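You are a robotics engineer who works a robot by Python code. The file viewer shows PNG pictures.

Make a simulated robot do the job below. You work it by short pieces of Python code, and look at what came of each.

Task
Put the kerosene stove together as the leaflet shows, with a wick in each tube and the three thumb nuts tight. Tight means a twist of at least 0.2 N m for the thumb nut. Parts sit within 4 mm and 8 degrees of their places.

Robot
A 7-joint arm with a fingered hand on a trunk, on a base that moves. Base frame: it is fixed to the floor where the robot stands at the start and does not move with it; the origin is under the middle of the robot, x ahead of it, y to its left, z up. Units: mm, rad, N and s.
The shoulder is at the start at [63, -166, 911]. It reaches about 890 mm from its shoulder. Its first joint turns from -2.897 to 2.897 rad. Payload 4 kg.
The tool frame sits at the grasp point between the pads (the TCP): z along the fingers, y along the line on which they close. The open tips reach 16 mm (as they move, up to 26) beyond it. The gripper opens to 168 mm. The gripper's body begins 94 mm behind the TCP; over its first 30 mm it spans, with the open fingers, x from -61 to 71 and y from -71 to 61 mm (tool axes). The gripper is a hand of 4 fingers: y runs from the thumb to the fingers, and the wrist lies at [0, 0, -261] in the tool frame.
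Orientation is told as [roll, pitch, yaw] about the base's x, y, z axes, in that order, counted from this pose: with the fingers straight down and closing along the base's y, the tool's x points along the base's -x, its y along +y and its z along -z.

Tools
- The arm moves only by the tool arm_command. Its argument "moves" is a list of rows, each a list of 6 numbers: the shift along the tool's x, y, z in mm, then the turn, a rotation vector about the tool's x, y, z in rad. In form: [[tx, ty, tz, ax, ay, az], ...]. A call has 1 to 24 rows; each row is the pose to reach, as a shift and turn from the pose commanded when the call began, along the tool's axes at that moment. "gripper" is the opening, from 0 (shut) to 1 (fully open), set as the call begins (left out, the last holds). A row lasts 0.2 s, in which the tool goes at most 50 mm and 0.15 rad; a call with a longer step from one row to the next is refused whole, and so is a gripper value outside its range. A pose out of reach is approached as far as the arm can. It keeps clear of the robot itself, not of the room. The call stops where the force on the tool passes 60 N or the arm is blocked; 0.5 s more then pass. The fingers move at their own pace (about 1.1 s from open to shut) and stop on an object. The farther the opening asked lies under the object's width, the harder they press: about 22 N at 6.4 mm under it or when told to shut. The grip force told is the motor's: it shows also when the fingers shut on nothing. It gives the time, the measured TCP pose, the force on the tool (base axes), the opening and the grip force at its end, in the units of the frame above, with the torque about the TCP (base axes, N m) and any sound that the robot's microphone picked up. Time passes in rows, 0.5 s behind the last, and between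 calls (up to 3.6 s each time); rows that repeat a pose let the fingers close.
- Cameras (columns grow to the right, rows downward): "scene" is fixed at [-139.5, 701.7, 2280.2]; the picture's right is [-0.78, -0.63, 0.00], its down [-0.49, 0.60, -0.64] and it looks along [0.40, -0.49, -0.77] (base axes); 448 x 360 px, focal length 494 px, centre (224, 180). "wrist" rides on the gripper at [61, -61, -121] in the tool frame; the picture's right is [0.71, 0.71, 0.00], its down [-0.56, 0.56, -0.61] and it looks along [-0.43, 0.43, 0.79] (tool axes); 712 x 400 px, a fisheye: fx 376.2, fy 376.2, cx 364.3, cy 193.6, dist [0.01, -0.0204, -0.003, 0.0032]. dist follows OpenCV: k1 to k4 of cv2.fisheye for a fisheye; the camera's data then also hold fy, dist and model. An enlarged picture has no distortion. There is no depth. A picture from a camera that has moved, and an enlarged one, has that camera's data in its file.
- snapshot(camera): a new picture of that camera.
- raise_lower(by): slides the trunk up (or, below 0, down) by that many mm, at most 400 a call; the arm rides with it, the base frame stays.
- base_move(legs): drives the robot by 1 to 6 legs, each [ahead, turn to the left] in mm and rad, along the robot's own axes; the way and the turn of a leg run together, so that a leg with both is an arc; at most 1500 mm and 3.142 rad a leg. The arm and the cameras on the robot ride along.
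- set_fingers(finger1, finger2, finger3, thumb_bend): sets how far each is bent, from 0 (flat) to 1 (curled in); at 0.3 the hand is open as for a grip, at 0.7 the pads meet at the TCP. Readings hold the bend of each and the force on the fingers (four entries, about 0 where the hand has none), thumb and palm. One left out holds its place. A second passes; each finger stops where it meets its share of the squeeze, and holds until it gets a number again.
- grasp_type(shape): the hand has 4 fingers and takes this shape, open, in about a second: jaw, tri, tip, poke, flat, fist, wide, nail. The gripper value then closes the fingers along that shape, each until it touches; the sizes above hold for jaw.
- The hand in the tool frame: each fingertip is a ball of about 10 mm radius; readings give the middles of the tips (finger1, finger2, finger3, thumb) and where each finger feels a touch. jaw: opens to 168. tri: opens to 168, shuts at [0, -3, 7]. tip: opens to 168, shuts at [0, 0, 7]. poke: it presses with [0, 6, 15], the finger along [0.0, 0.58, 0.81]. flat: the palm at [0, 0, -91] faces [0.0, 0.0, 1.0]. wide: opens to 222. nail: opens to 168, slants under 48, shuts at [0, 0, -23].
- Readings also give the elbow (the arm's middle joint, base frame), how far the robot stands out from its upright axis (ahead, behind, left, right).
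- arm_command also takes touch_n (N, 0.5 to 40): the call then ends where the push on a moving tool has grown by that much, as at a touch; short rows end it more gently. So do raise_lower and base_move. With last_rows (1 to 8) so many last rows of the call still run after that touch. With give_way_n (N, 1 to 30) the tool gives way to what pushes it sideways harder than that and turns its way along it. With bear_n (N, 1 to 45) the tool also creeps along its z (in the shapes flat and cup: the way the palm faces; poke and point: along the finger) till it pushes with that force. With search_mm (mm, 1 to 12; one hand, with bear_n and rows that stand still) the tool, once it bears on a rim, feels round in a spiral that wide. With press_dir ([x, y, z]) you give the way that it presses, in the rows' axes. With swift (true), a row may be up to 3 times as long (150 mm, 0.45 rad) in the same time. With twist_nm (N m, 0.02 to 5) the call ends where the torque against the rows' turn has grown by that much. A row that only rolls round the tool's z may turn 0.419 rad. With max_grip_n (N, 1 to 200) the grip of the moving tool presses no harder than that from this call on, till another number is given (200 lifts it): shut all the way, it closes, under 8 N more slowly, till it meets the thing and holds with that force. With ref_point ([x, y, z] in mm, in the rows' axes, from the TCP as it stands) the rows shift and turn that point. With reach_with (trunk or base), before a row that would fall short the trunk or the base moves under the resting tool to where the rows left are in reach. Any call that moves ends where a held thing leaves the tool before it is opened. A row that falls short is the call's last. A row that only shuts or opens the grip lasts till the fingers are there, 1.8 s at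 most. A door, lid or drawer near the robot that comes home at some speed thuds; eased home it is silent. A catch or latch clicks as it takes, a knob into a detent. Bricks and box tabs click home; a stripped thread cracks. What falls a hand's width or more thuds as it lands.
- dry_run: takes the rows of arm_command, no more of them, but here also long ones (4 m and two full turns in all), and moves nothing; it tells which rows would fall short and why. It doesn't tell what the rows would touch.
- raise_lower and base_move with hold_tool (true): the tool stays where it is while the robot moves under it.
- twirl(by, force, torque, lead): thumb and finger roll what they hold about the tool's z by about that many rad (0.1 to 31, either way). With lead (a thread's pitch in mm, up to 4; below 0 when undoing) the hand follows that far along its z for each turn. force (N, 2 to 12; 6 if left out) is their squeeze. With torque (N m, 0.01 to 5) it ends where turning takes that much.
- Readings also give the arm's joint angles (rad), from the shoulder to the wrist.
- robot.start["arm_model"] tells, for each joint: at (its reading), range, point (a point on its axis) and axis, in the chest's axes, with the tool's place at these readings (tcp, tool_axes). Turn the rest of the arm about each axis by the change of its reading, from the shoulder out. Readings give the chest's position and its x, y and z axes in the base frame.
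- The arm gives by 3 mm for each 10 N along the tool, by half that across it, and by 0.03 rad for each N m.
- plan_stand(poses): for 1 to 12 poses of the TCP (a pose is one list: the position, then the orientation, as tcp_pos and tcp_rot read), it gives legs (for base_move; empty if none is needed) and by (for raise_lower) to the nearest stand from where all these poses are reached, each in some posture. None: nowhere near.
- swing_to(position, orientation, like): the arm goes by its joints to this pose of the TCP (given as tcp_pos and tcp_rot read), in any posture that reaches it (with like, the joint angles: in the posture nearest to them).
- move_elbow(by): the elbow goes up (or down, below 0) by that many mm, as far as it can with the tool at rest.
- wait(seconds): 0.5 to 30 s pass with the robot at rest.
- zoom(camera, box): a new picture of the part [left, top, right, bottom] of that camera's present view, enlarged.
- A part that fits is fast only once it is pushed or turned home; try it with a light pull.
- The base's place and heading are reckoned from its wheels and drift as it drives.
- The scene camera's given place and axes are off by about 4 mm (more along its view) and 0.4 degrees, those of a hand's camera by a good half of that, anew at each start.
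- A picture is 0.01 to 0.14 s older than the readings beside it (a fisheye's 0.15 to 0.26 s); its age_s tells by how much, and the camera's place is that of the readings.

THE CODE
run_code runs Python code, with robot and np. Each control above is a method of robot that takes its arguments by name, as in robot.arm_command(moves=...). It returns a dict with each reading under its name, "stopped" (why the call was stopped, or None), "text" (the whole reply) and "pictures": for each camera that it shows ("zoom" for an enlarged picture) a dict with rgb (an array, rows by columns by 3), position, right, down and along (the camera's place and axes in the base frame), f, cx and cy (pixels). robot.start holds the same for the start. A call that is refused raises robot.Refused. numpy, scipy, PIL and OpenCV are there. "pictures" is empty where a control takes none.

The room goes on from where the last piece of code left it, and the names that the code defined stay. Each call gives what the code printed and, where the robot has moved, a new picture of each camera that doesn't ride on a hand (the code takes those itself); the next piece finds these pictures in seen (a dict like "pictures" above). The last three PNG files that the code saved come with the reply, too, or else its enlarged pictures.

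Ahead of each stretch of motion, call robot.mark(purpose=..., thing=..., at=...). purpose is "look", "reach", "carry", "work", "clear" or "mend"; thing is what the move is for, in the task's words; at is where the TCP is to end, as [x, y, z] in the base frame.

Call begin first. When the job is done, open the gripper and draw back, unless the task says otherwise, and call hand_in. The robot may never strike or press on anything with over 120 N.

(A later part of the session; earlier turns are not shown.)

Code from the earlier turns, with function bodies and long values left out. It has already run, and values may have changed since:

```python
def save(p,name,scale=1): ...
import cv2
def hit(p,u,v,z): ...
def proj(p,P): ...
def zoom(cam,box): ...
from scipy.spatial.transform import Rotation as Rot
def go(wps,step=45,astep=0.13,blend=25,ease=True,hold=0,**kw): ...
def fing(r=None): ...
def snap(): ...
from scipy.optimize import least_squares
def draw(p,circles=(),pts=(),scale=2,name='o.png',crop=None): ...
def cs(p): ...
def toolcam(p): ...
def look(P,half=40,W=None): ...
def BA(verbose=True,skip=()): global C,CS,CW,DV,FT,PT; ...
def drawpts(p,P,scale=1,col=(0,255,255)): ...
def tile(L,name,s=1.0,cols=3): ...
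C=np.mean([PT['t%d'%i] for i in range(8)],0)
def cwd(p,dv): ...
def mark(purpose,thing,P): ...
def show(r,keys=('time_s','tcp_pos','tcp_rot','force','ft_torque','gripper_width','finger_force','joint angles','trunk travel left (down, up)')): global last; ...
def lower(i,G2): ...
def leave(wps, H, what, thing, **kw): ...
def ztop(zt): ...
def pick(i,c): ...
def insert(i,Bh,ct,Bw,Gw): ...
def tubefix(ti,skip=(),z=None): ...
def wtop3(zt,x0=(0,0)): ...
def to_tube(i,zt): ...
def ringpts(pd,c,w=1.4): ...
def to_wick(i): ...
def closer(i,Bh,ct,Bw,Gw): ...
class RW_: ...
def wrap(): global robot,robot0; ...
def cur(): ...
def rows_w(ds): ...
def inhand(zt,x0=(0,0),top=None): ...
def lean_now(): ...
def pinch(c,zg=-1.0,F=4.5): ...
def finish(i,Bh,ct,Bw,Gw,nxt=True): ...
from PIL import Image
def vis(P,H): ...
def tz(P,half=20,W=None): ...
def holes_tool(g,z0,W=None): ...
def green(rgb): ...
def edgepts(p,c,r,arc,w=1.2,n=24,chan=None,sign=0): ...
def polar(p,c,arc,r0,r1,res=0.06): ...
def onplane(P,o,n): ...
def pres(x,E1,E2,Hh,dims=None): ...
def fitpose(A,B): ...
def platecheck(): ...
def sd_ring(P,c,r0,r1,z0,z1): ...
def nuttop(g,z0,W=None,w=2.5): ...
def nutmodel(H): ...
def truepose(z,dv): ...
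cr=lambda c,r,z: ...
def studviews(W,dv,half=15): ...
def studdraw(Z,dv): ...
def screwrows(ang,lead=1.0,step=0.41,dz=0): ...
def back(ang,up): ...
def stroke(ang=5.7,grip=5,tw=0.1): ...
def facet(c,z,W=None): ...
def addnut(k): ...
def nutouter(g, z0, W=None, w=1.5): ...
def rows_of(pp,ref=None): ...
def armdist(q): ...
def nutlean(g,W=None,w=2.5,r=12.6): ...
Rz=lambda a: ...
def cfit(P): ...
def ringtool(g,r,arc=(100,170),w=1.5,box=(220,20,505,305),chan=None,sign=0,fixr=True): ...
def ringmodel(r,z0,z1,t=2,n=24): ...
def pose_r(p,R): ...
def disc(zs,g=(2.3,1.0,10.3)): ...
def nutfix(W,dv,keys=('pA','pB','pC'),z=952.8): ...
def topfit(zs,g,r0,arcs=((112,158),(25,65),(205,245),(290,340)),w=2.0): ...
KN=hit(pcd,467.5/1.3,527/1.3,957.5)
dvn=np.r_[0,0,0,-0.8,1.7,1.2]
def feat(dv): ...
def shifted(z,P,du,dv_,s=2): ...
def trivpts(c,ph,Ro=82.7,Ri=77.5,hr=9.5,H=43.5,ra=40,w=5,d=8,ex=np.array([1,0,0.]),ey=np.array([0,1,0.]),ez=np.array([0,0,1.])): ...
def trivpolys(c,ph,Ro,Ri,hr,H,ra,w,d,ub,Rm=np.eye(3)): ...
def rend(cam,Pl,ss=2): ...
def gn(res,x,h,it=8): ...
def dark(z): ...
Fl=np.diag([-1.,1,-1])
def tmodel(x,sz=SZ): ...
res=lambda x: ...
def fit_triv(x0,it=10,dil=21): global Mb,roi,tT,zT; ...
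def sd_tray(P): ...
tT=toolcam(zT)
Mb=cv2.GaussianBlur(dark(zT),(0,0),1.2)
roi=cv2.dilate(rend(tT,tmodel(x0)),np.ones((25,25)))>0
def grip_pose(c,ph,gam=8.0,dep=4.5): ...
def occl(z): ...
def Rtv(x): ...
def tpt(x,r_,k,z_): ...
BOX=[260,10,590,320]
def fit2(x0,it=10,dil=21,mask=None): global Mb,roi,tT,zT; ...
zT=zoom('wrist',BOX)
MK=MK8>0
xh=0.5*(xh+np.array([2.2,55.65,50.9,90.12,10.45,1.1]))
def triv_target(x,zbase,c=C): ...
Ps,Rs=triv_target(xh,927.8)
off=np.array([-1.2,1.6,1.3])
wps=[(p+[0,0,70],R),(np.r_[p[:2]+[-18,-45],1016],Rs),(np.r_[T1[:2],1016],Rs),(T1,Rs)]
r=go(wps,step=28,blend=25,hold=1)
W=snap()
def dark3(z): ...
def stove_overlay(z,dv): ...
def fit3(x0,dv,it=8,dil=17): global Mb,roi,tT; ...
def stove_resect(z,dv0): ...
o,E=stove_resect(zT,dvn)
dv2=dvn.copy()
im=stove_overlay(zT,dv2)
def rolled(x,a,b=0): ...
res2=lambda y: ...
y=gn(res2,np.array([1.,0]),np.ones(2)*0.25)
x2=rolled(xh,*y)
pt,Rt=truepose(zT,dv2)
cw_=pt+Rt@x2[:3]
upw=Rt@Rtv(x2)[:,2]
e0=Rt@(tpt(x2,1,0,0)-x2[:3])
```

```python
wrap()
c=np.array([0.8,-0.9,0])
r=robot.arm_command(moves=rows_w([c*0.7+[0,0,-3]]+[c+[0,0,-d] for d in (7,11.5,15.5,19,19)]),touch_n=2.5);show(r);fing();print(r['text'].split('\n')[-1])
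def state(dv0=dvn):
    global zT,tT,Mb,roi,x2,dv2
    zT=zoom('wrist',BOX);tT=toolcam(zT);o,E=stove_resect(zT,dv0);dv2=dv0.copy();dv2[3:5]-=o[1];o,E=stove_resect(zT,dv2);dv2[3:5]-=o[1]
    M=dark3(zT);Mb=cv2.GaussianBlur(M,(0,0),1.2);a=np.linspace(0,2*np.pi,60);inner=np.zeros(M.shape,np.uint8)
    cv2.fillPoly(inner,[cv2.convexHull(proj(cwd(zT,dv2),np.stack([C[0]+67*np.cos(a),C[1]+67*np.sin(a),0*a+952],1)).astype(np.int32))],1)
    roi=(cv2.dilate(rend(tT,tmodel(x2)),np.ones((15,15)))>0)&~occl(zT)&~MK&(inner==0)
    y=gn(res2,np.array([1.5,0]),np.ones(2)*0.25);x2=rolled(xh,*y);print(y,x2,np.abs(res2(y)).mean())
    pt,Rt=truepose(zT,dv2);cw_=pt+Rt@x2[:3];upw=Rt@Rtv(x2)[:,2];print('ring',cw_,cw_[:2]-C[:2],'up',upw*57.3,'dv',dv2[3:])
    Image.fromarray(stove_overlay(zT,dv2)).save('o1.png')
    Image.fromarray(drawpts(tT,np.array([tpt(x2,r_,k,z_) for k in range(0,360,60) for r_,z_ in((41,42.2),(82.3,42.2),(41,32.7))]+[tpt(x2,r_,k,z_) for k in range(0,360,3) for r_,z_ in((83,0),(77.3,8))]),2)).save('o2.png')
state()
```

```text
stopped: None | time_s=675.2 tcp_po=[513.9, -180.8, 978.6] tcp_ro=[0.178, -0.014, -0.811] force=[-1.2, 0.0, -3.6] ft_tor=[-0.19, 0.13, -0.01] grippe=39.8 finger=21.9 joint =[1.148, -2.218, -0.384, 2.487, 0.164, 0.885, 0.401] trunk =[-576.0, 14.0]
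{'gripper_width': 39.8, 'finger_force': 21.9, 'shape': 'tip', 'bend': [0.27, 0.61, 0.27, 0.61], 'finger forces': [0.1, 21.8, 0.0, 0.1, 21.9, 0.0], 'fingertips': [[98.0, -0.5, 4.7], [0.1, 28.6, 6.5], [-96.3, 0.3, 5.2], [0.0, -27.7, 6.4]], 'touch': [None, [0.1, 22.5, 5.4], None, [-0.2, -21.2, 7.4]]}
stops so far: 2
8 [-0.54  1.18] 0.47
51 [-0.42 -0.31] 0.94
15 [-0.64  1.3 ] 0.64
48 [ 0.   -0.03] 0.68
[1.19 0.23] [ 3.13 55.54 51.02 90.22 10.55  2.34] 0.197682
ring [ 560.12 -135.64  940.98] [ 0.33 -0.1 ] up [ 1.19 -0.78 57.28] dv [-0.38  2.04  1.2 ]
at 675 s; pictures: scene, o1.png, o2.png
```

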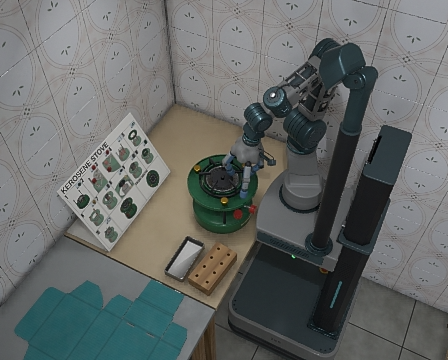

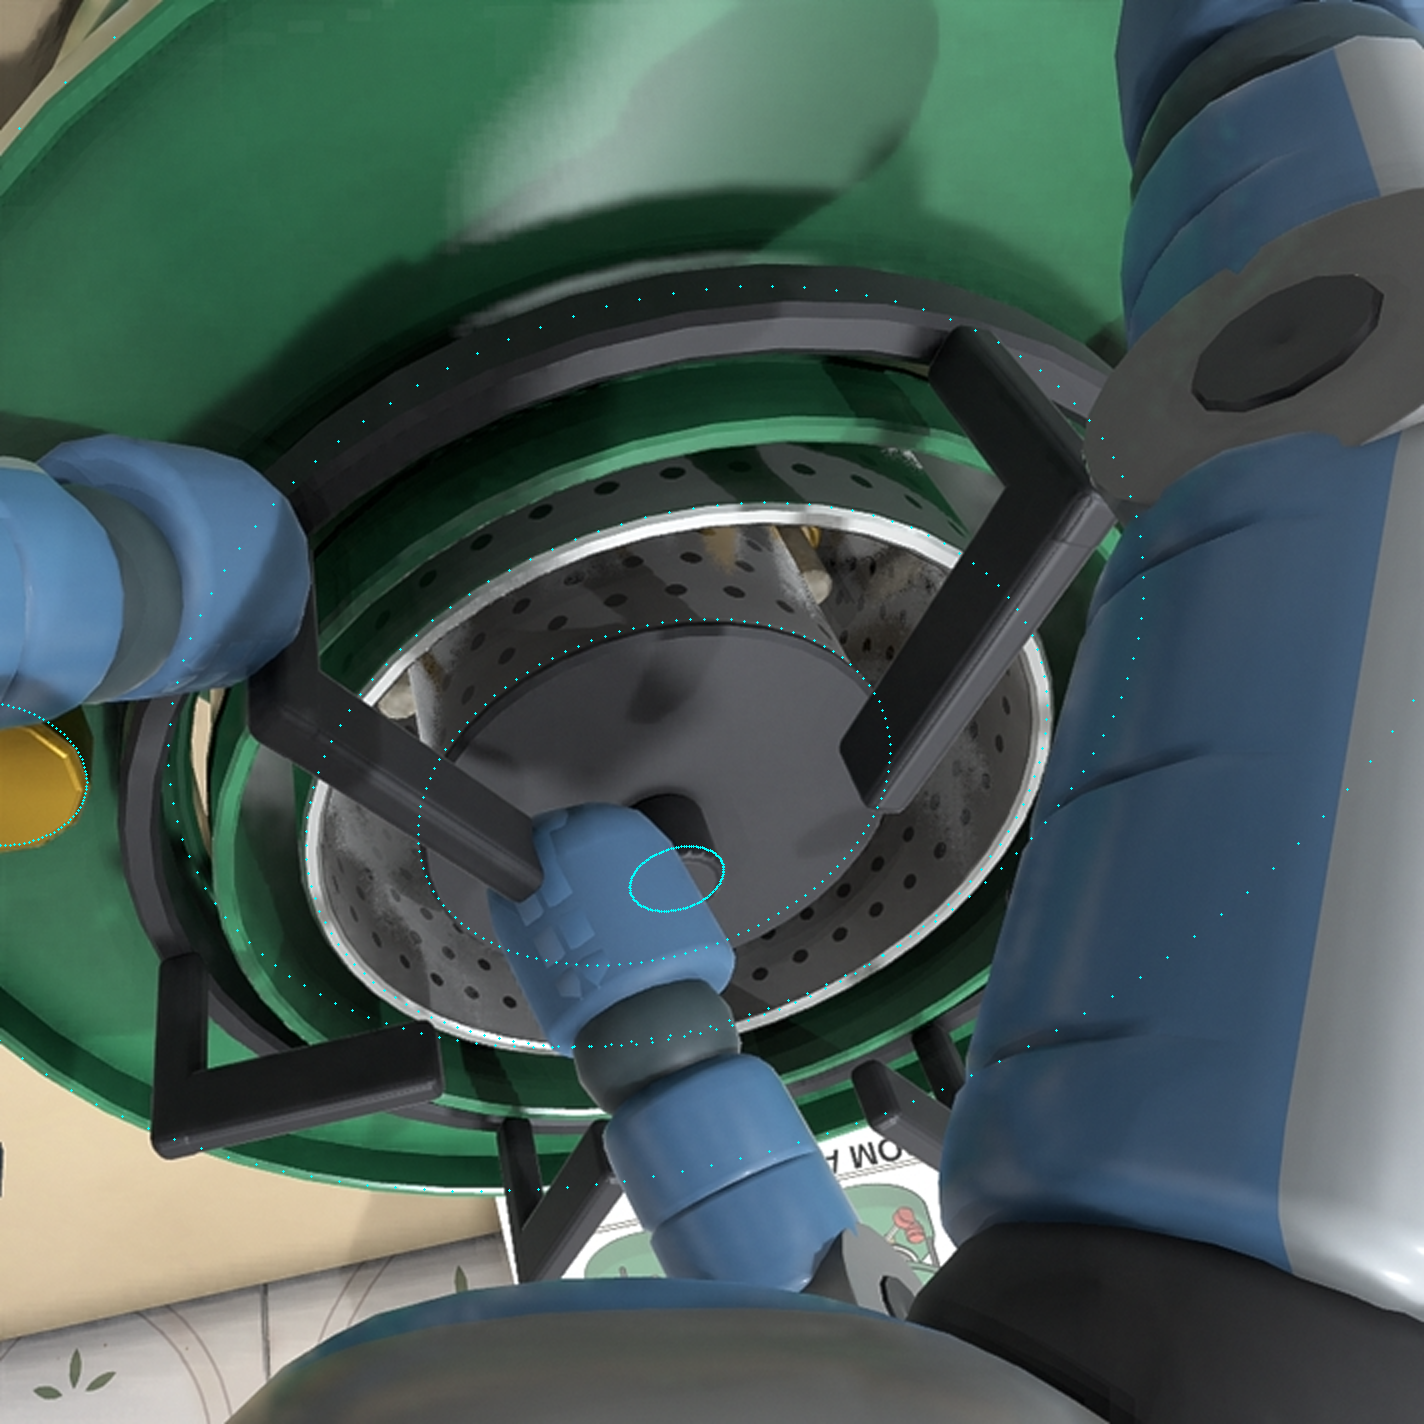

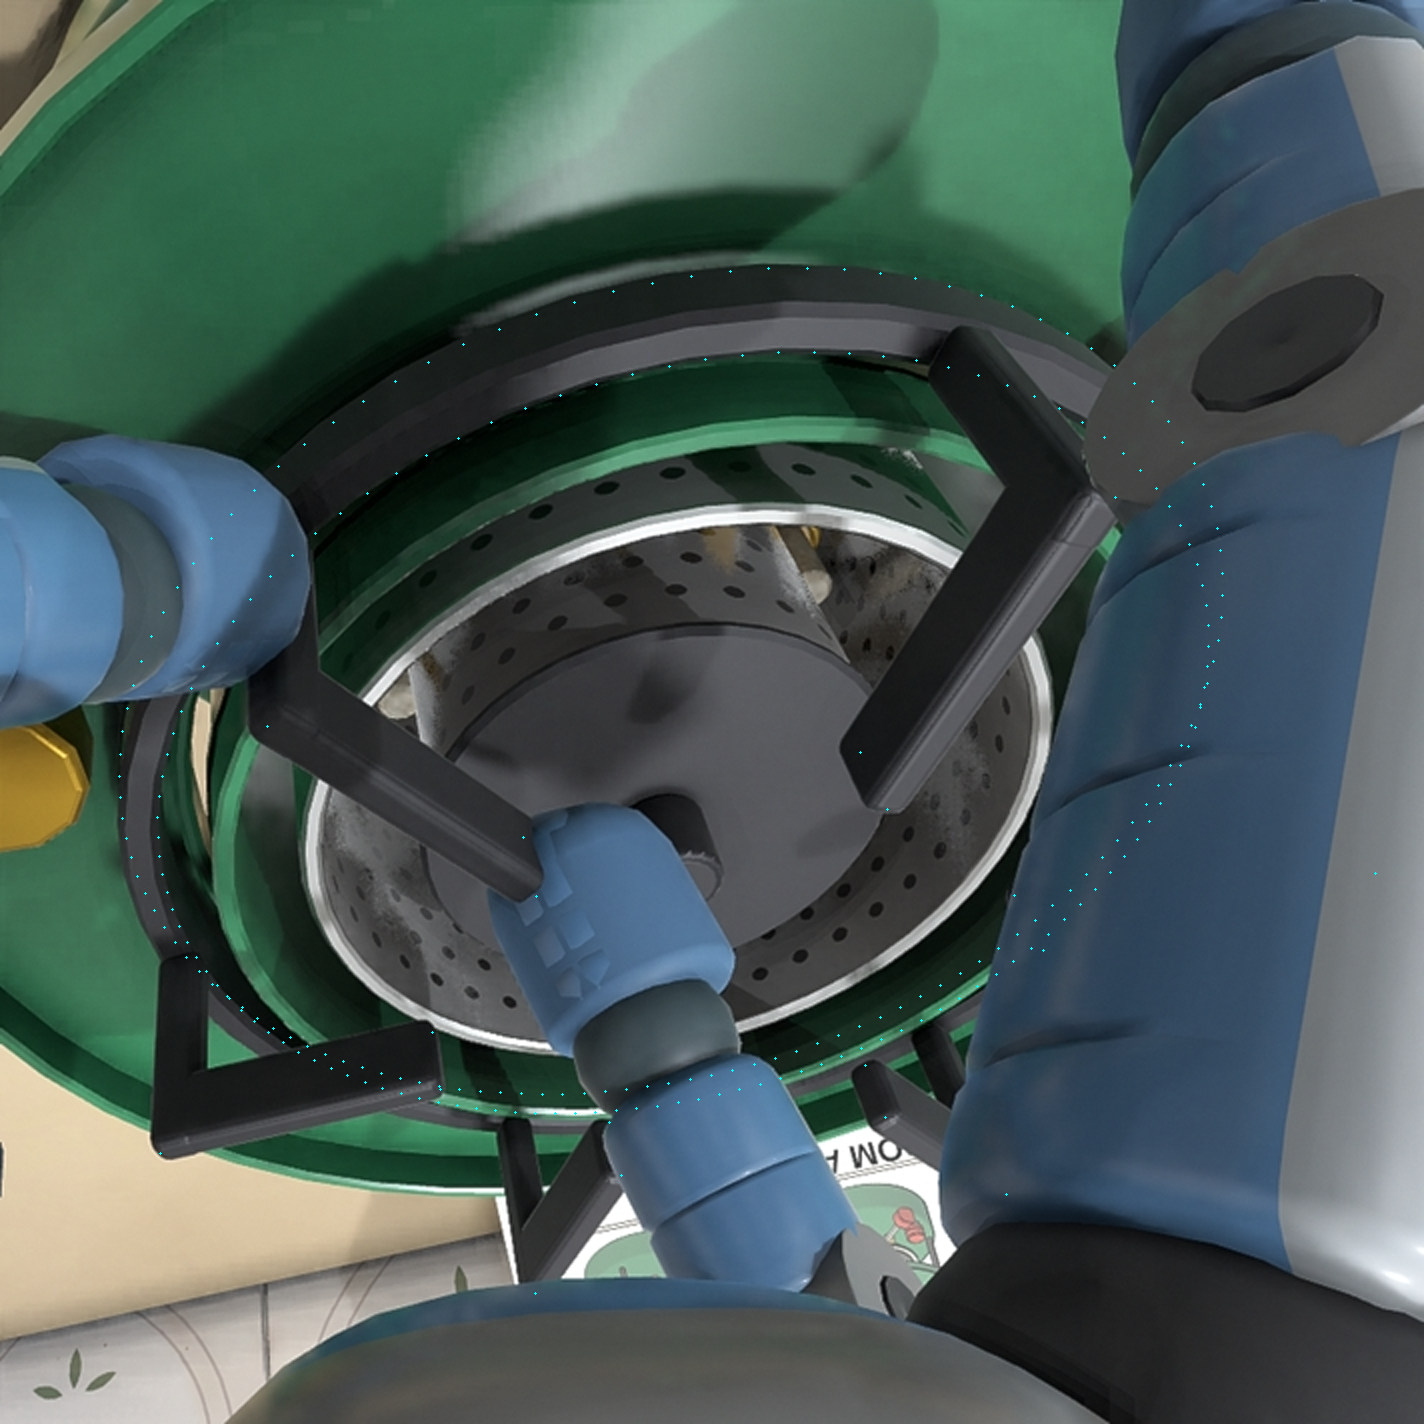

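```python
def resect3(z,dv0):
    dv=dv0.copy()
    for w in (2.2,1.2,0.8):
        c_=cwd(z,dv);obs=[]
        for c0,r0,arcs,kw in((np.r_[C[:2],947.3],56.1,((35,100),(275,320),(140,215)),dict(chan=(1,0,1),sign=-1)),(np.array([560.4,-137.7,943.5]),36.7,((25,70),),dict(chan=(1,1,1),sign=-1)),(np.r_[PT['pB'][:2],953.2],12.6,((0,70),),dict(chan=(1,0,-1),sign=-1))):
            E=np.vstack([edgepts(c_,c0,r0,a,w,20,**kw) for a in arcs])
            if len(E):obs.append((proj(c_,E),c0,r0))
        def f(t):
            d=dv0.copy();d[3:]=t;cc=cwd({k:v for k,v in z.items() if k!='rgb'},d)
            return np.concatenate([[np.linalg.norm(hit(cc,u,v,c0[2])[:2]-c0[:2])-r0 for u,v in U] for U,c0,r0 in obs])
        s=least_squares(f,dv[3:],loss='cauchy',f_scale=0.25);dv[3:]=s.x
    print('dv',dv[3:],np.median(np.abs(s.fun)).round(2),[len(o[0]) for o in obs])
    im=stove_overlay(z,dv)
    for U,_,_ in obs:
        for u in U*2-0.5:cv2.circle(im,(int(u[0]),int(u[1])),2,(255,0,255),-1)
    Image.fromarray(im).save('o1.png');return dv
dv2=resect3(zT,dvn+[0,0,0,0,0,-1.2])
pt,Rt=truepose(zT,dv2);cw_=pt+Rt@x2[:3];print('ring',cw_,cw_[:2]-C[:2])
```

```text
dv [ 1.02  2.34 -1.67] 0.25 [57, 20, 19]
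ring [ 561.53 -135.33  938.11] [1.73 0.2 ]
at 675 s; pictures: o1.png
```

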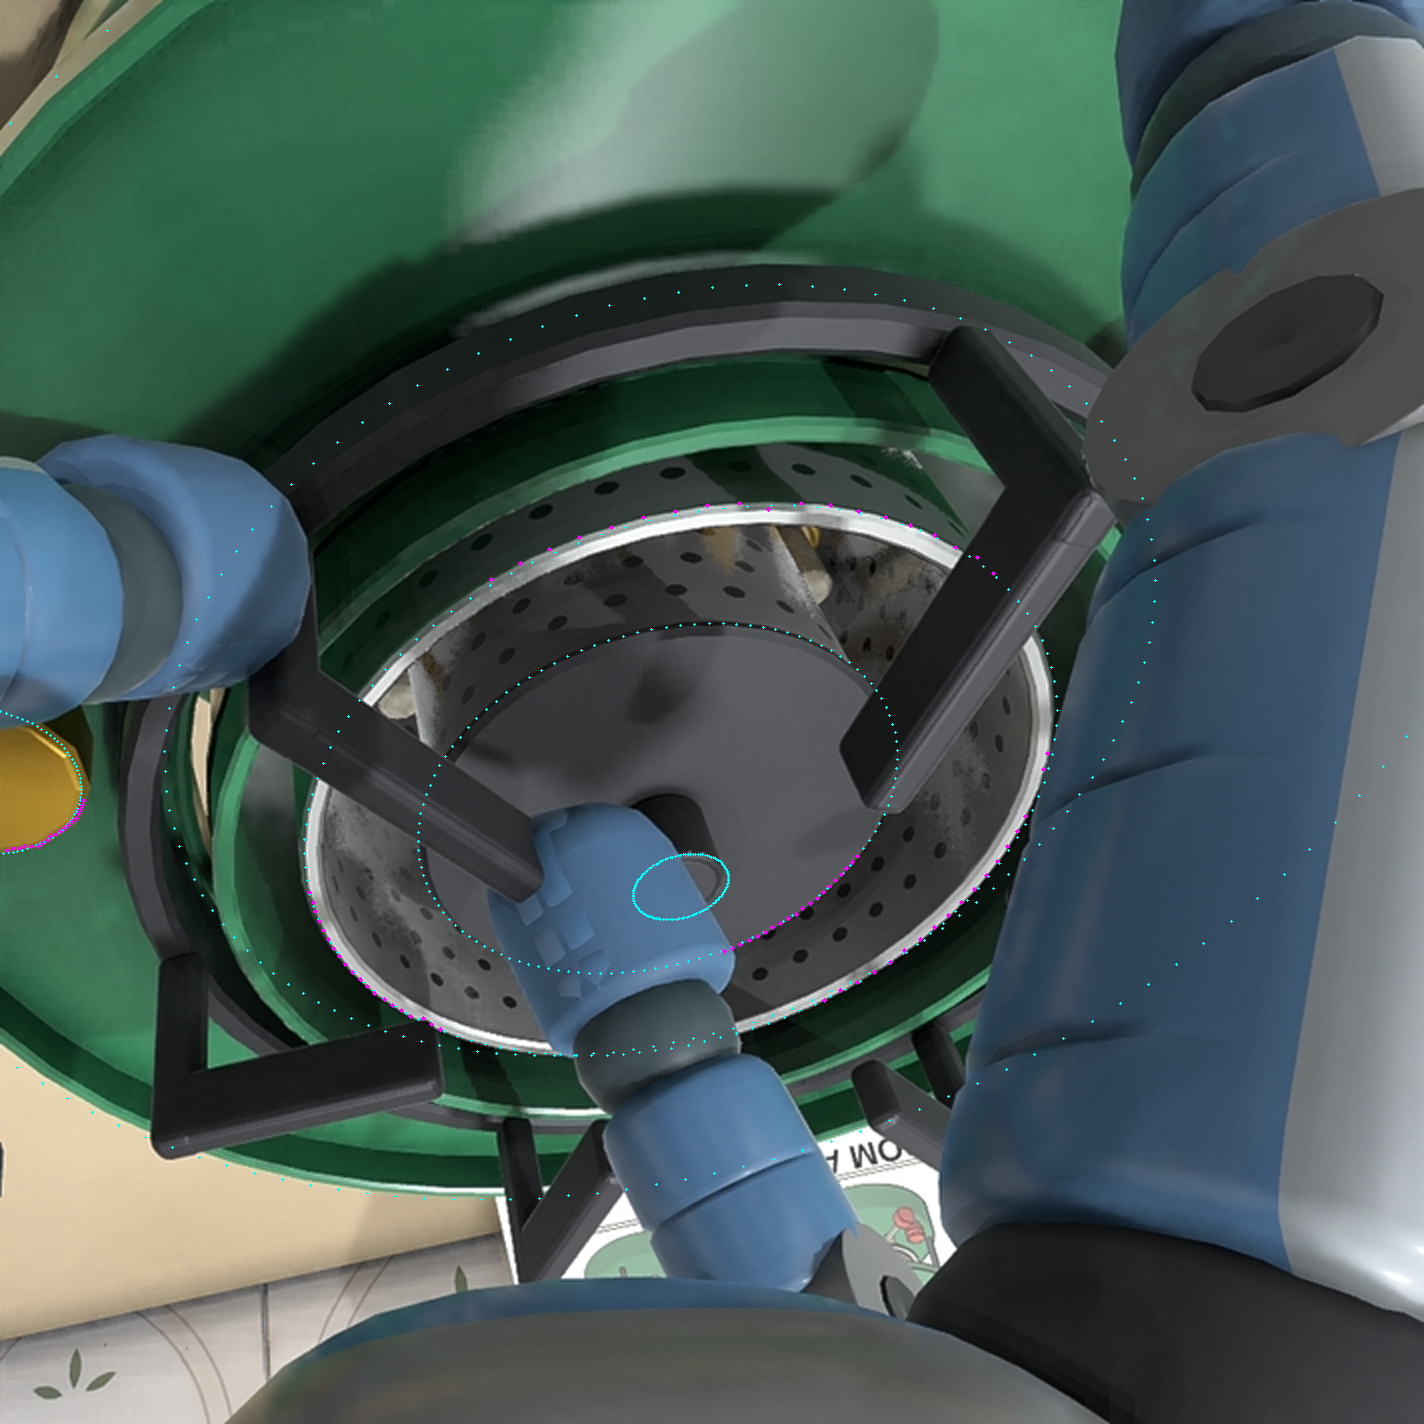

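```python
S=robot.snapshot(camera='scene')['pictures']['scene']
u=proj(cs(S),np.r_[C[:2],940]);zS=zoom('scene',[u[0]-40,u[1]-32,u[0]+40,u[1]+32]);save(zS,'o1.png',3)
u=proj(cs(S),np.r_[C[:2]+[55,53],940]);zS4=zoom('scene',[u[0]-16,u[1]-13,u[0]+16,u[1]+13]);save(zS4,'o2.png',2.5)
zL=look(np.r_[C[:2]+76*np.array([np.cos(4.95),np.sin(4.95)]),936],36);save(zL,'o3.png',1.6)
```

```text
at 675 s; pictures: o1.png, o2.png, o3.png
```

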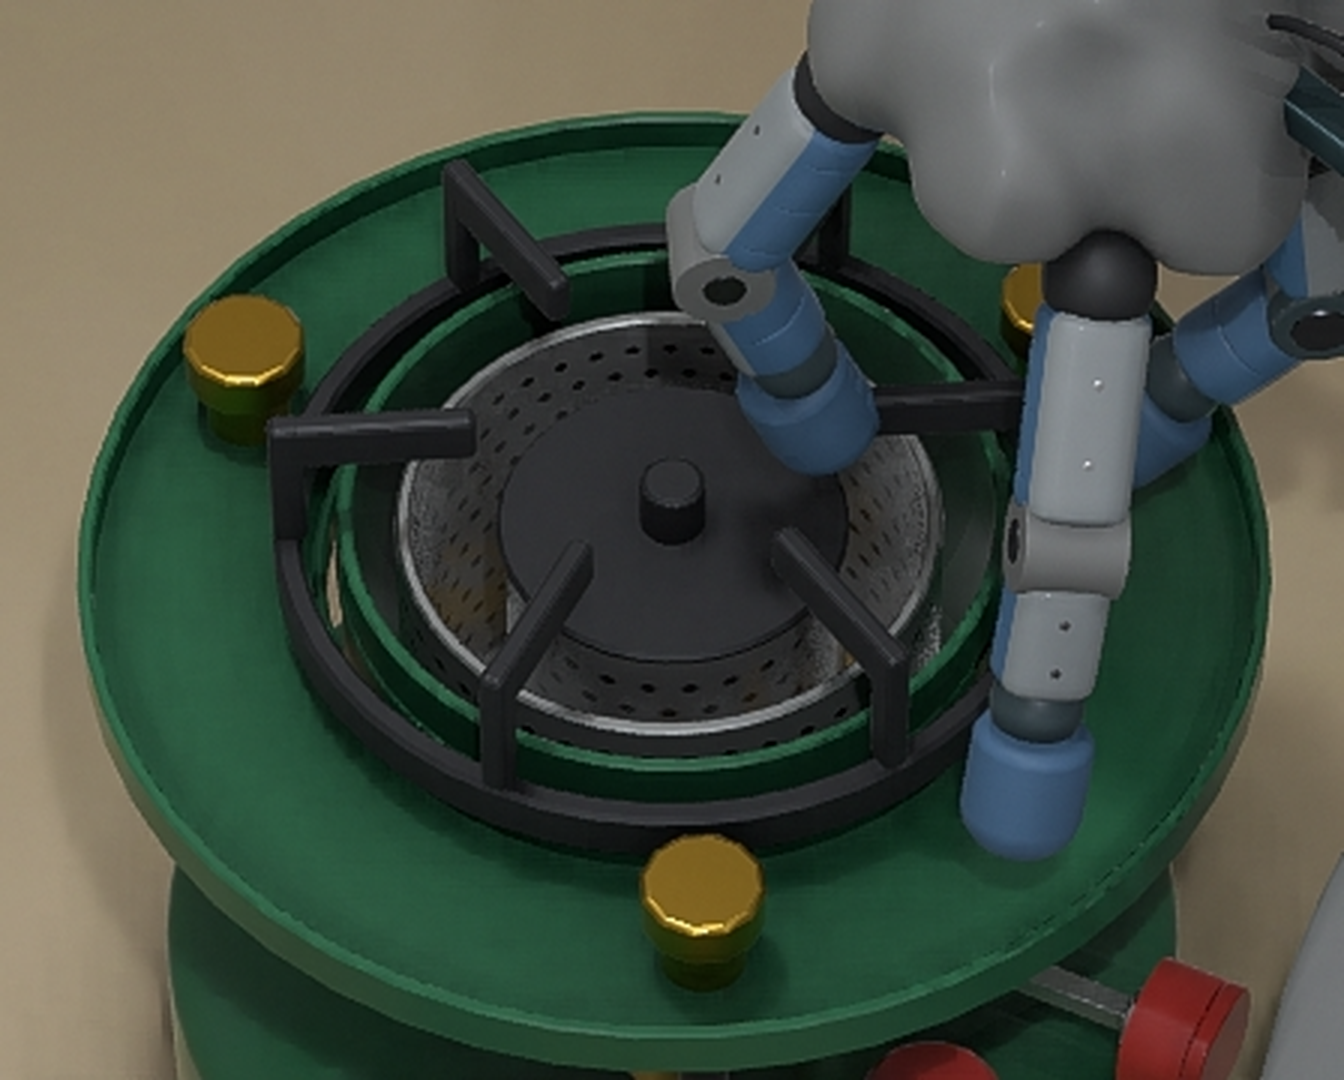

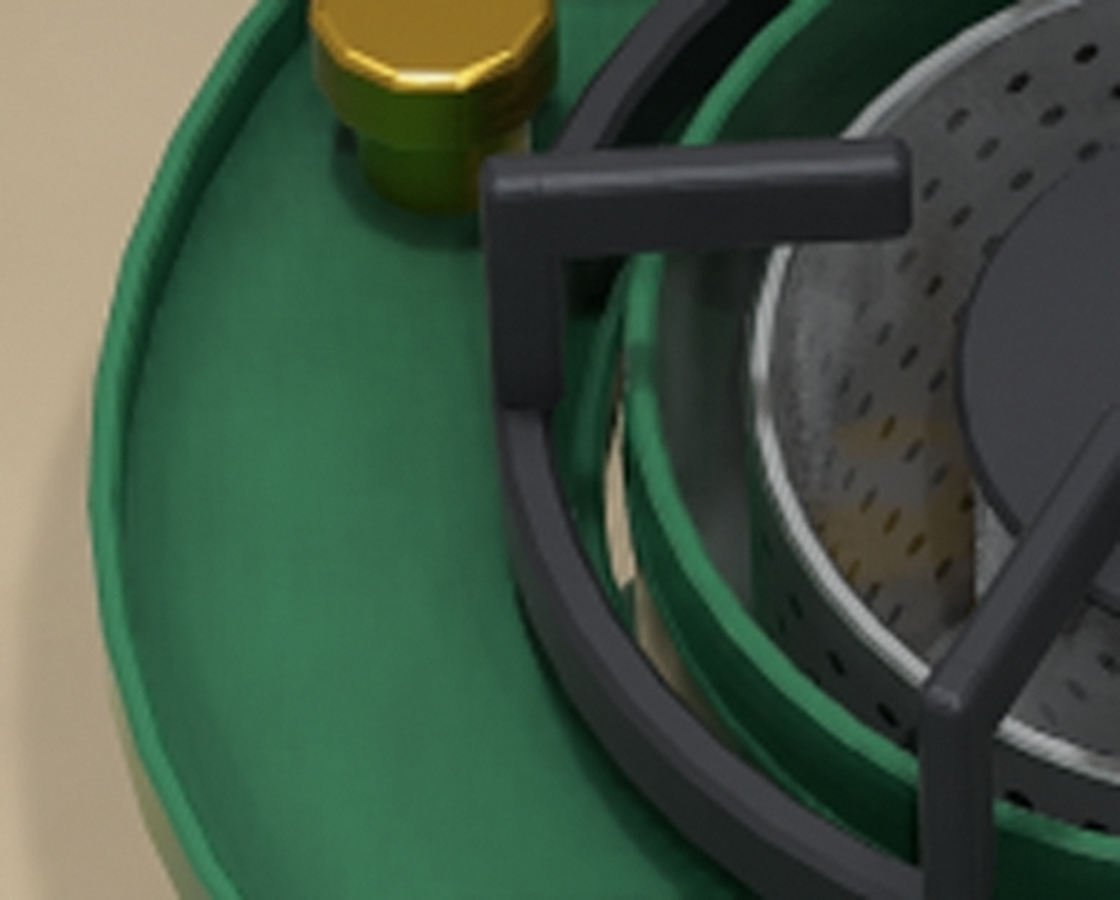

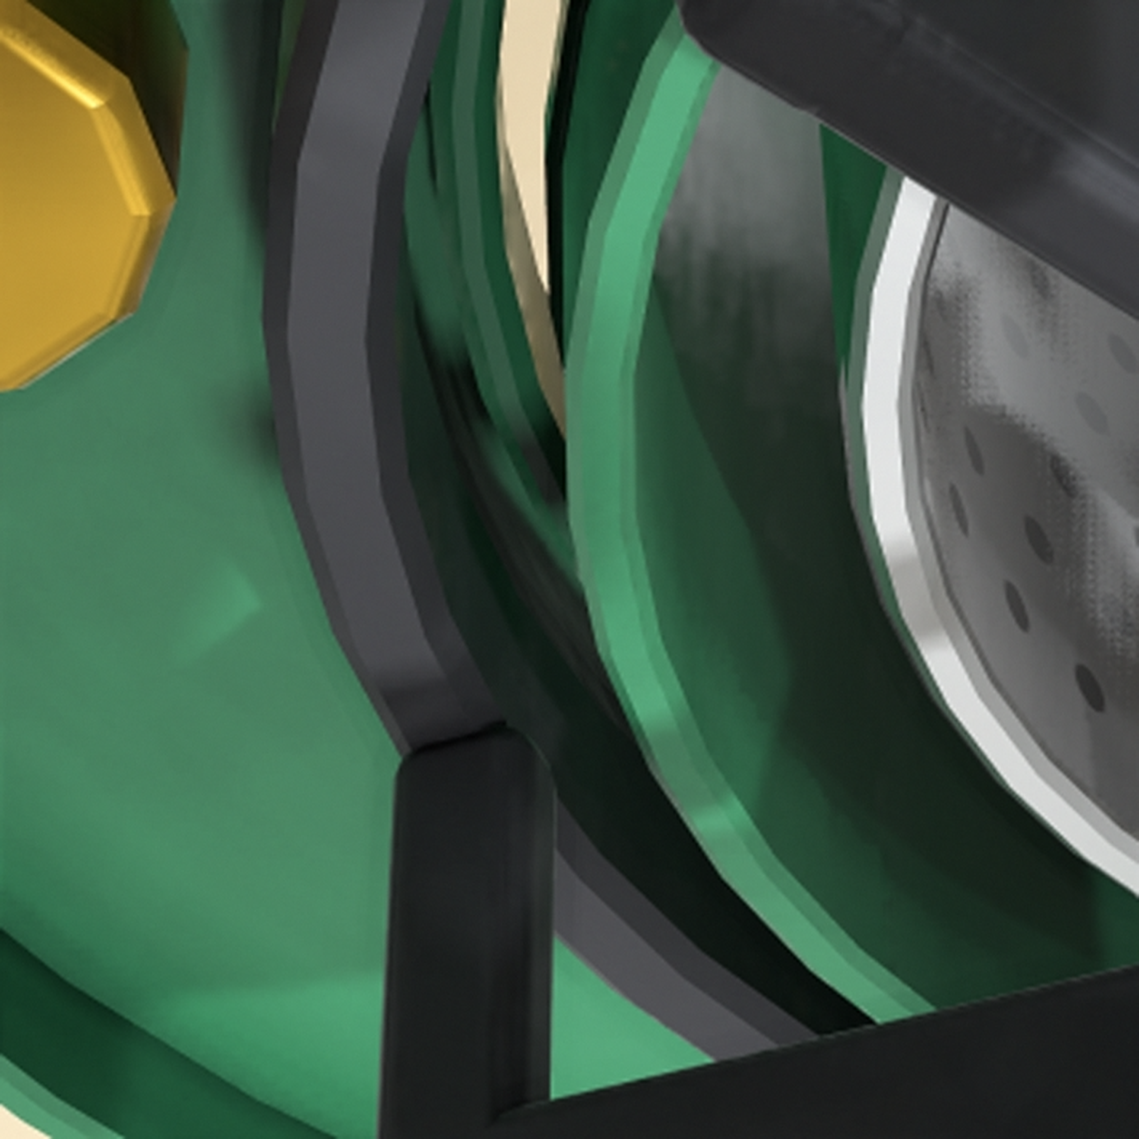

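```python
wrap()
c=np.array([-0.3,0,0])
r=robot.arm_command(moves=rows_w([c+[0,0,-d] for d in (2.5,5,7,9,10.5,12,13.5,15,16)]),touch_n=3.0);show(r);fing();print(r['text'].split('\n')[-1])
state()
S=robot.snapshot(camera='scene')['pictures']['scene']
u=proj(cs(S),np.r_[C[:2],940]);zS=zoom('scene',[u[0]-40,u[1]-32,u[0]+40,u[1]+32]);save(zS,'o3.png',3)
```

```text
stopped: stopped in row 6: the force on the tool changed by as much a | time_s=677.0 tcp_po=[513.6, -180.0, 969.4] tcp_ro=[0.176, -0.014, -0.811] force=[-0.1, 0.1, -0.6] ft_tor=[-0.16, 0.2, 0.01] grippe=39.8 finger=22.4 joint =[1.185, -2.232, -0.34, 2.485, 0.152, 0.845, 0.393] trunk =[-576.0, 14.0]
{'gripper_width': 39.8, 'finger_force': 22.4, 'shape': 'tip', 'bend': [0.27, 0.61, 0.27, 0.61], 'finger forces': [0.0, 21.3, 0.1, 0.0, 21.3, 0.0], 'fingertips': [[98.0, -0.5, 4.7], [0.1, 28.6, 6.5], [-96.3, 0.3, 5.2], [0.0, -27.7, 6.4]], 'touch': [None, [-0.1, 23.0, 5.2], None, [0.2, -20.8, 7.1]]}
stopped in row 6: the force on the tool changed by as much as was asked; the commanded pose now lies on the row's line, as far along as the tool got
7 [0.11 1.14] 0.38
56 [0.47 0.53] 1.15
19 [1.   0.88] 0.06
56 [1.34 0.23] 0.42
[-0.41  0.34] [ 1.92 55.45 51.16 90.07 10.67  0.74] 0.23354356
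ring [ 558.53 -136.    931.39] [-1.27 -0.47] up [ 0.28  0.44 57.3 ] dv [-2.62  0.94  1.2 ]
at 677 s; pictures: scene, o1.png, o2.png, o3.png
```

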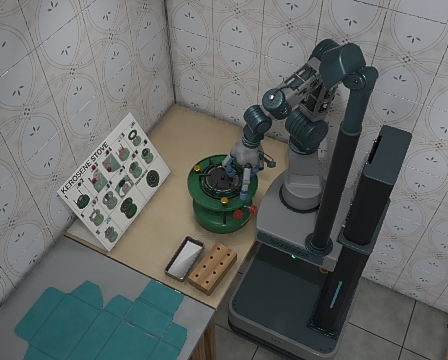

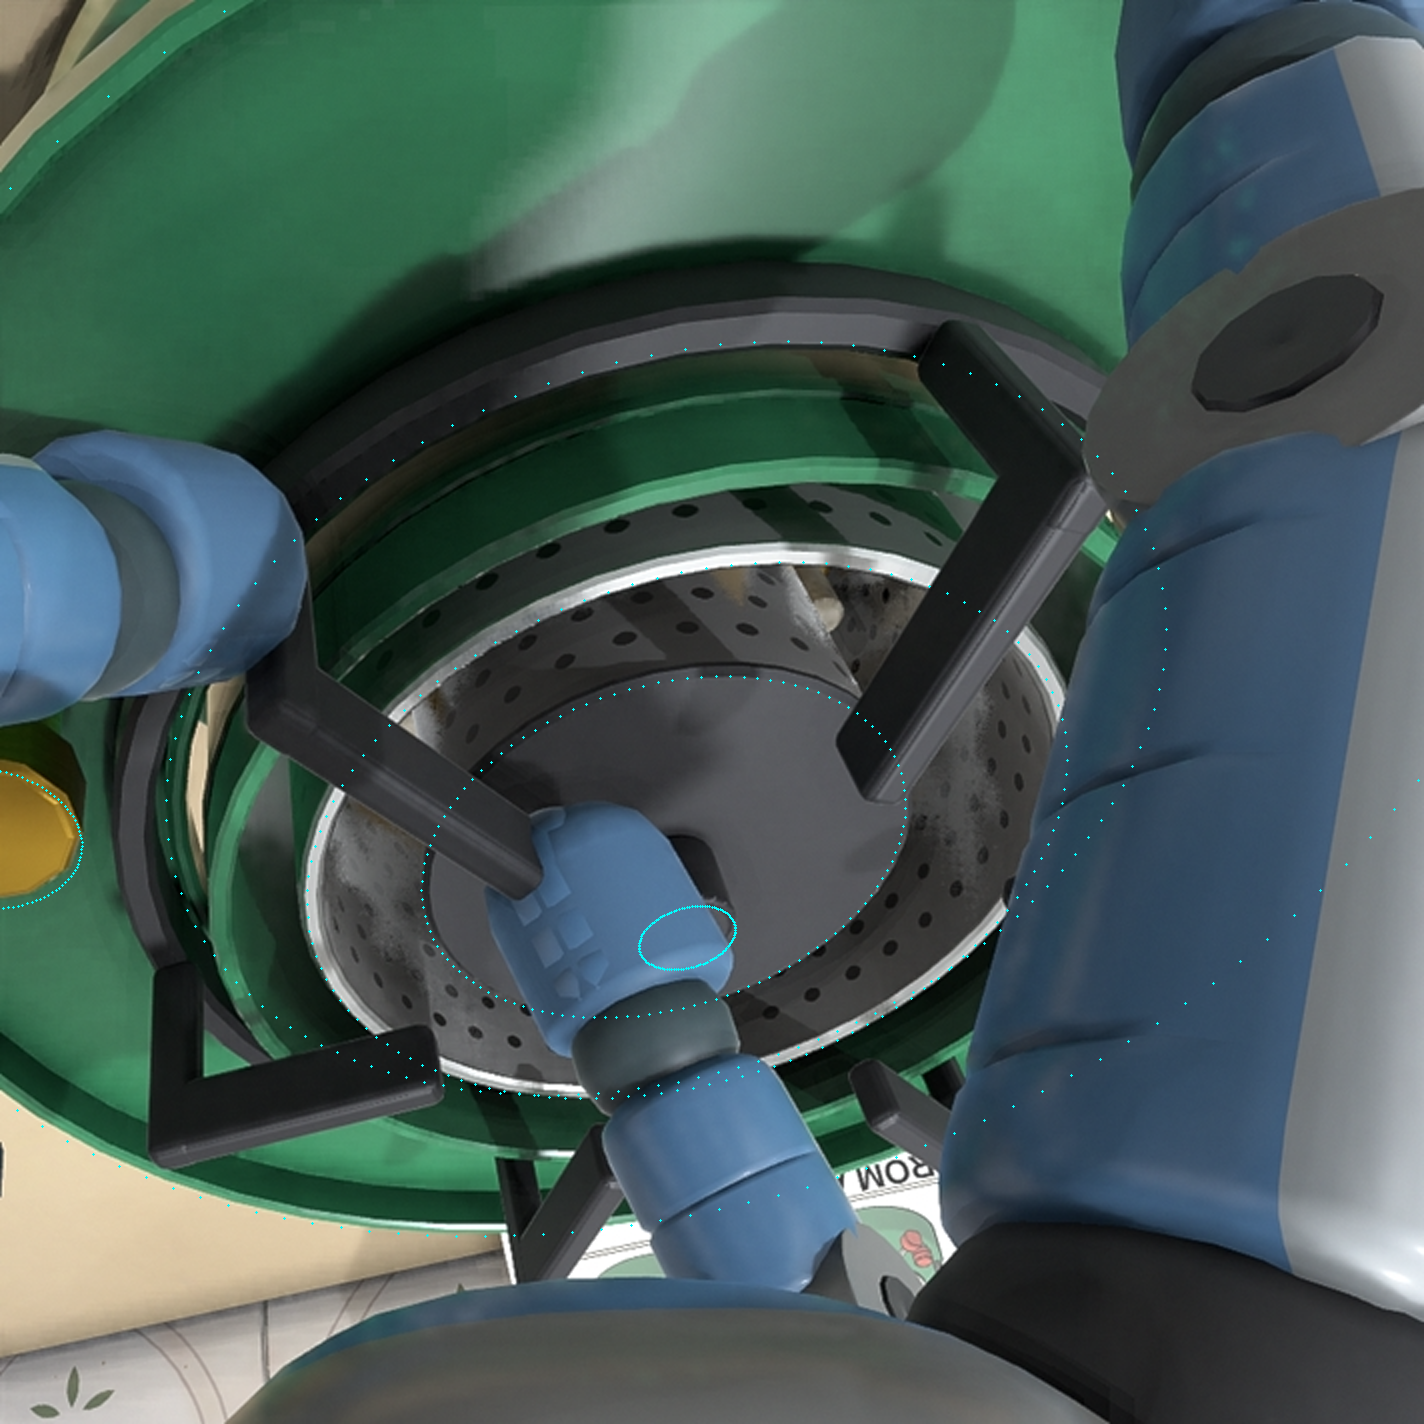

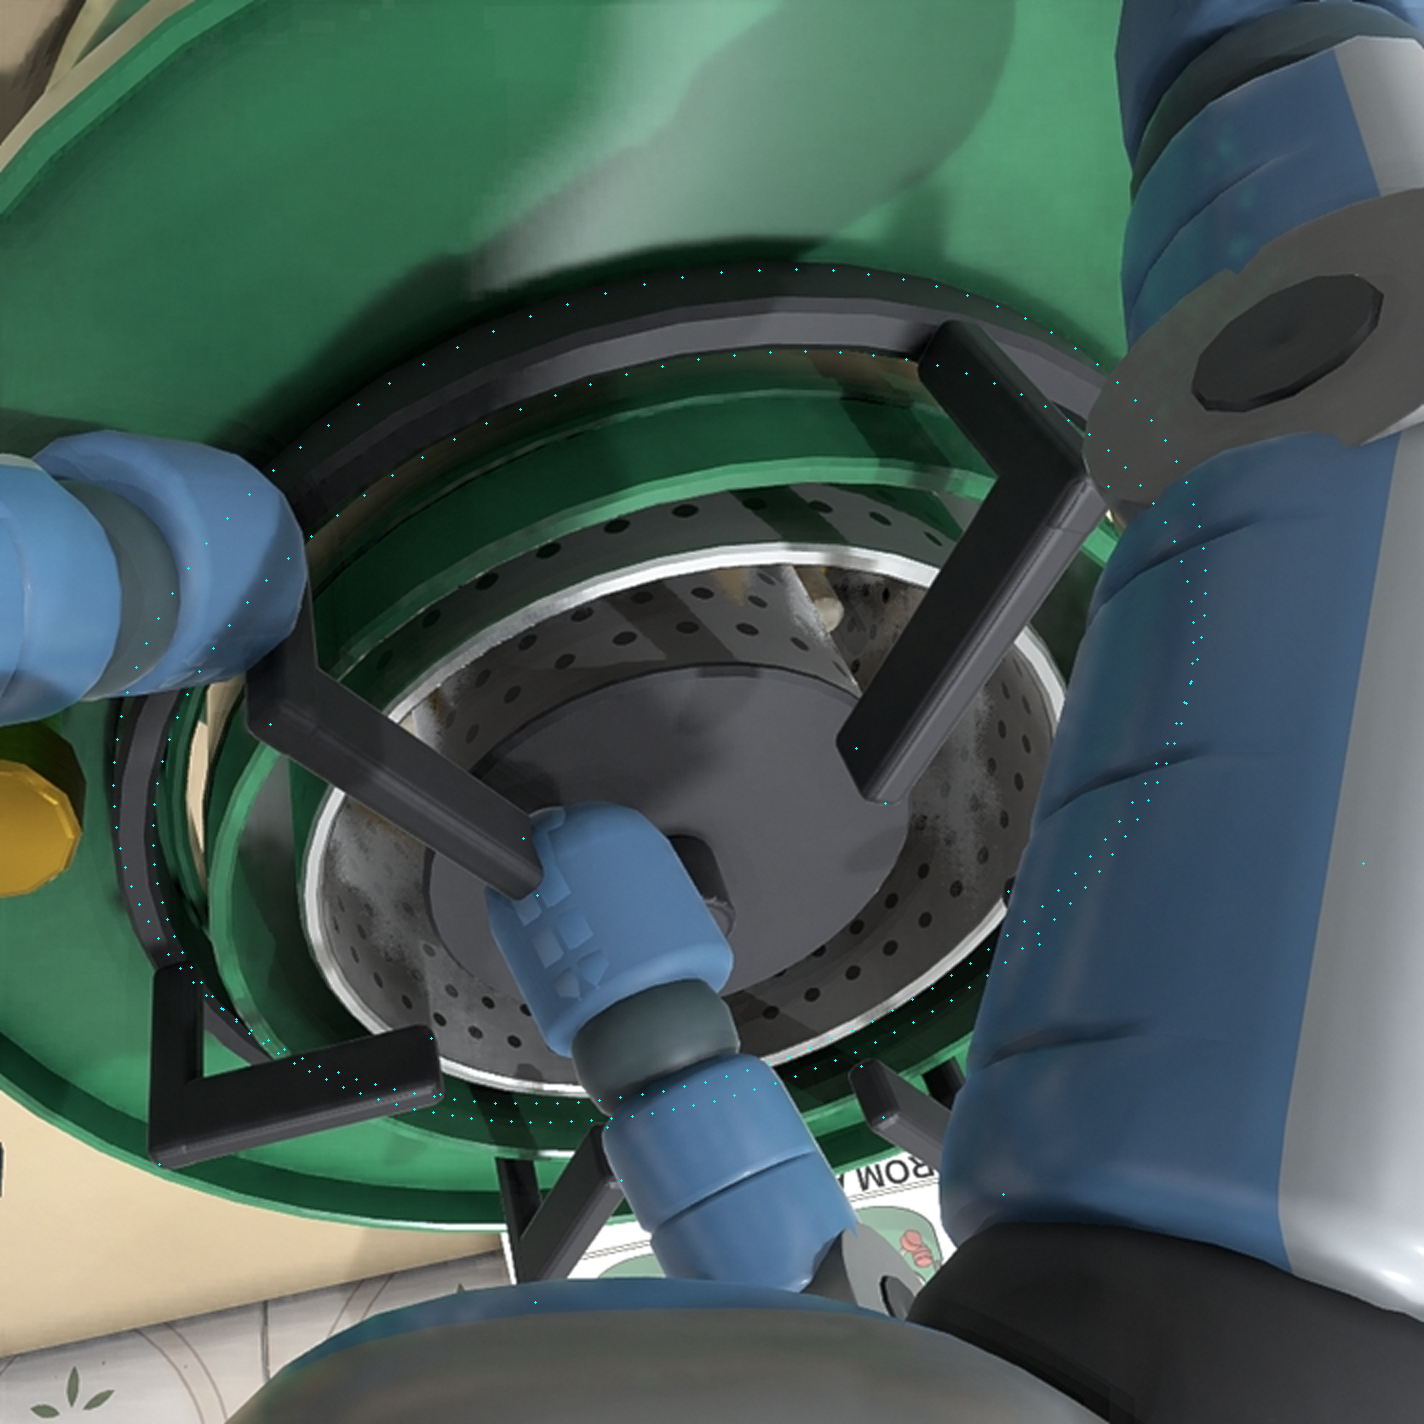

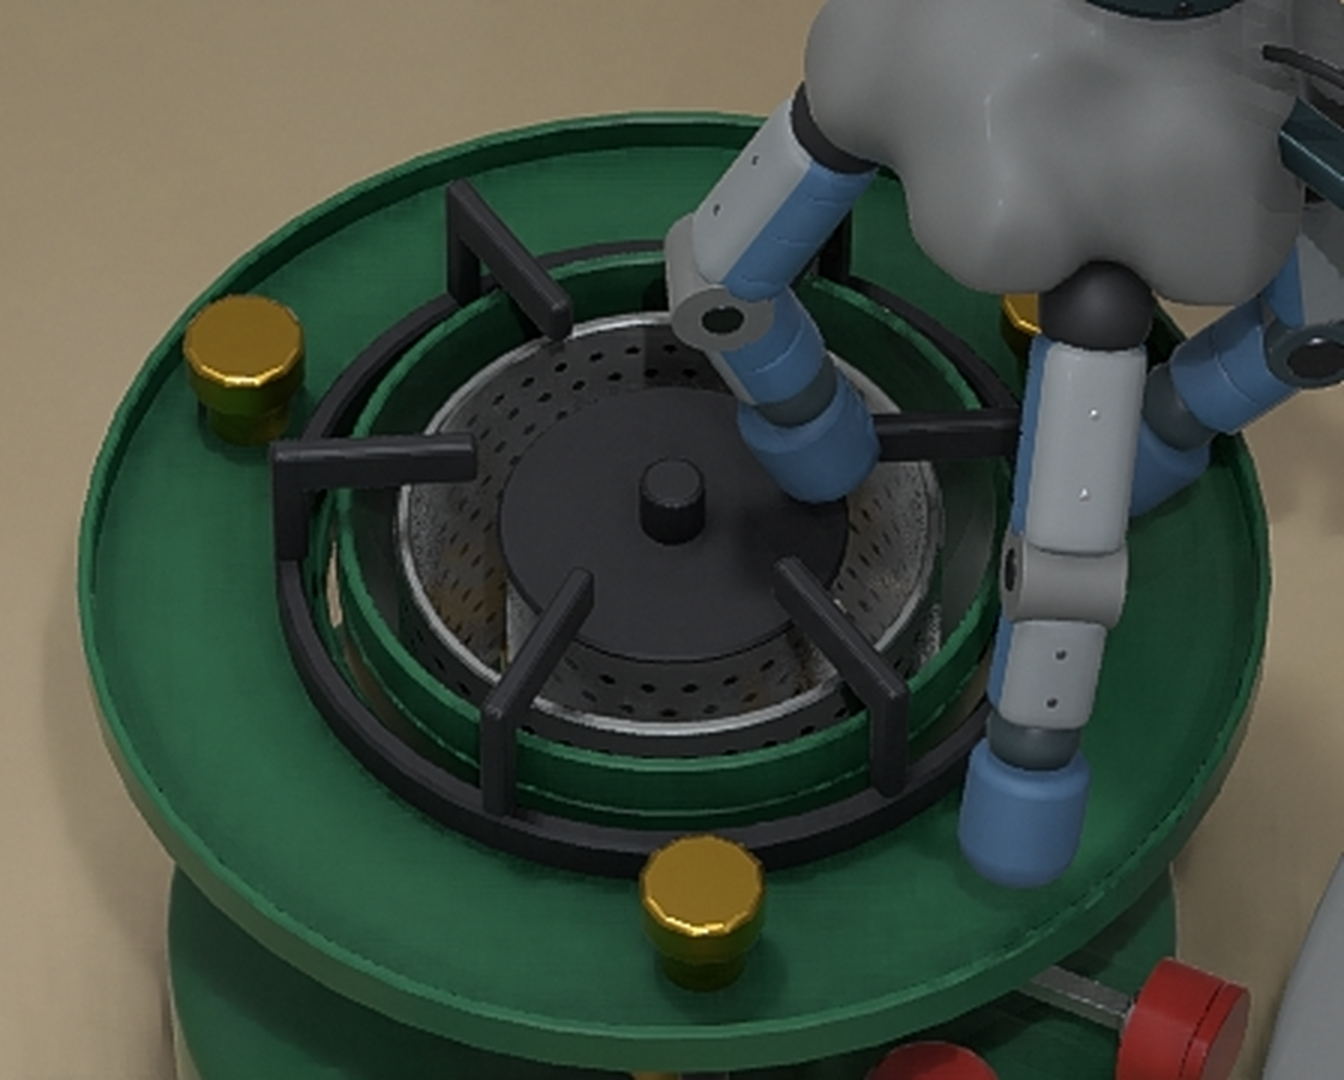

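```python
c_=cs(zS)
g,r0,m=topfit(c_,np.r_[C[:2],947.3],55.2,arcs=((20,60),(100,170),(330,360)),w=2.5);print('sleeve',g,r0,m)
# local shift of the scene camera from the nuts' tops
nA=hit(c_,245/3,336/3,953.2);nC=hit(c_,702/3,884/3,953.2);print('nuts',nA[:2]-PT['pA'][:2],nC[:2]-PT['pC'][:2])
sh=0.5*((nA[:2]-PT['pA'][:2])+(nC[:2]-PT['pC'][:2]))
for H_ in(967,969.8,972.5,975.5):
    P=np.array([hit(c_,u/3,v/3,H_) for u,v in((472,440),(562,306),(582,573),(786,564))]);Po=np.array([hit(c_,u/3,v/3,H_) for u,v in((274,450),(456,184),(492,706),(897,690))])
    ci,ri=cfit(P);co,ro=cfit(Po);print(H_,ci[:2]-sh-C[:2],round(ri,1),co[:2]-sh-C[:2],round(ro,1))
c2_=dict(c_);c2_['position']=c_['position']-np.r_[sh,0]
ims=[drawpts(c2_,trivpts(np.r_[C[0]-0.6,C[1],z_],43.8,83,77.3,8,42.2,41,5,9.5),3) for z_ in(927.8,933.5)]
Image.fromarray(ims[0]).save('o1.png');Image.fromarray(ims[1]).save('o2.png')
zL=look(np.r_[C[:2]+76*np.array([np.cos(4.95),np.sin(4.95)]),932],36);save(zL,'o3.png',1.6)
```

```text
sleeve [ 561.55 -135.06  947.3 ] 55.158390593871225 0.13365800868519173
nuts [ 0.6 -0.5] [0.76 0.16]
967 [ 3.18 -5.29] 41.7 [ 4.06 -6.02] 82.0
969.8 [ 1.68 -3.49] 41.7 [ 2.56 -4.23] 81.8
972.5 [ 0.24 -1.76] 41.6 [ 1.11 -2.5 ] 81.6
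975.5 [-1.36  0.16] 41.5 [-0.49 -0.58] 81.4
at 677 s; pictures: o1.png, o2.png, o3.png
```

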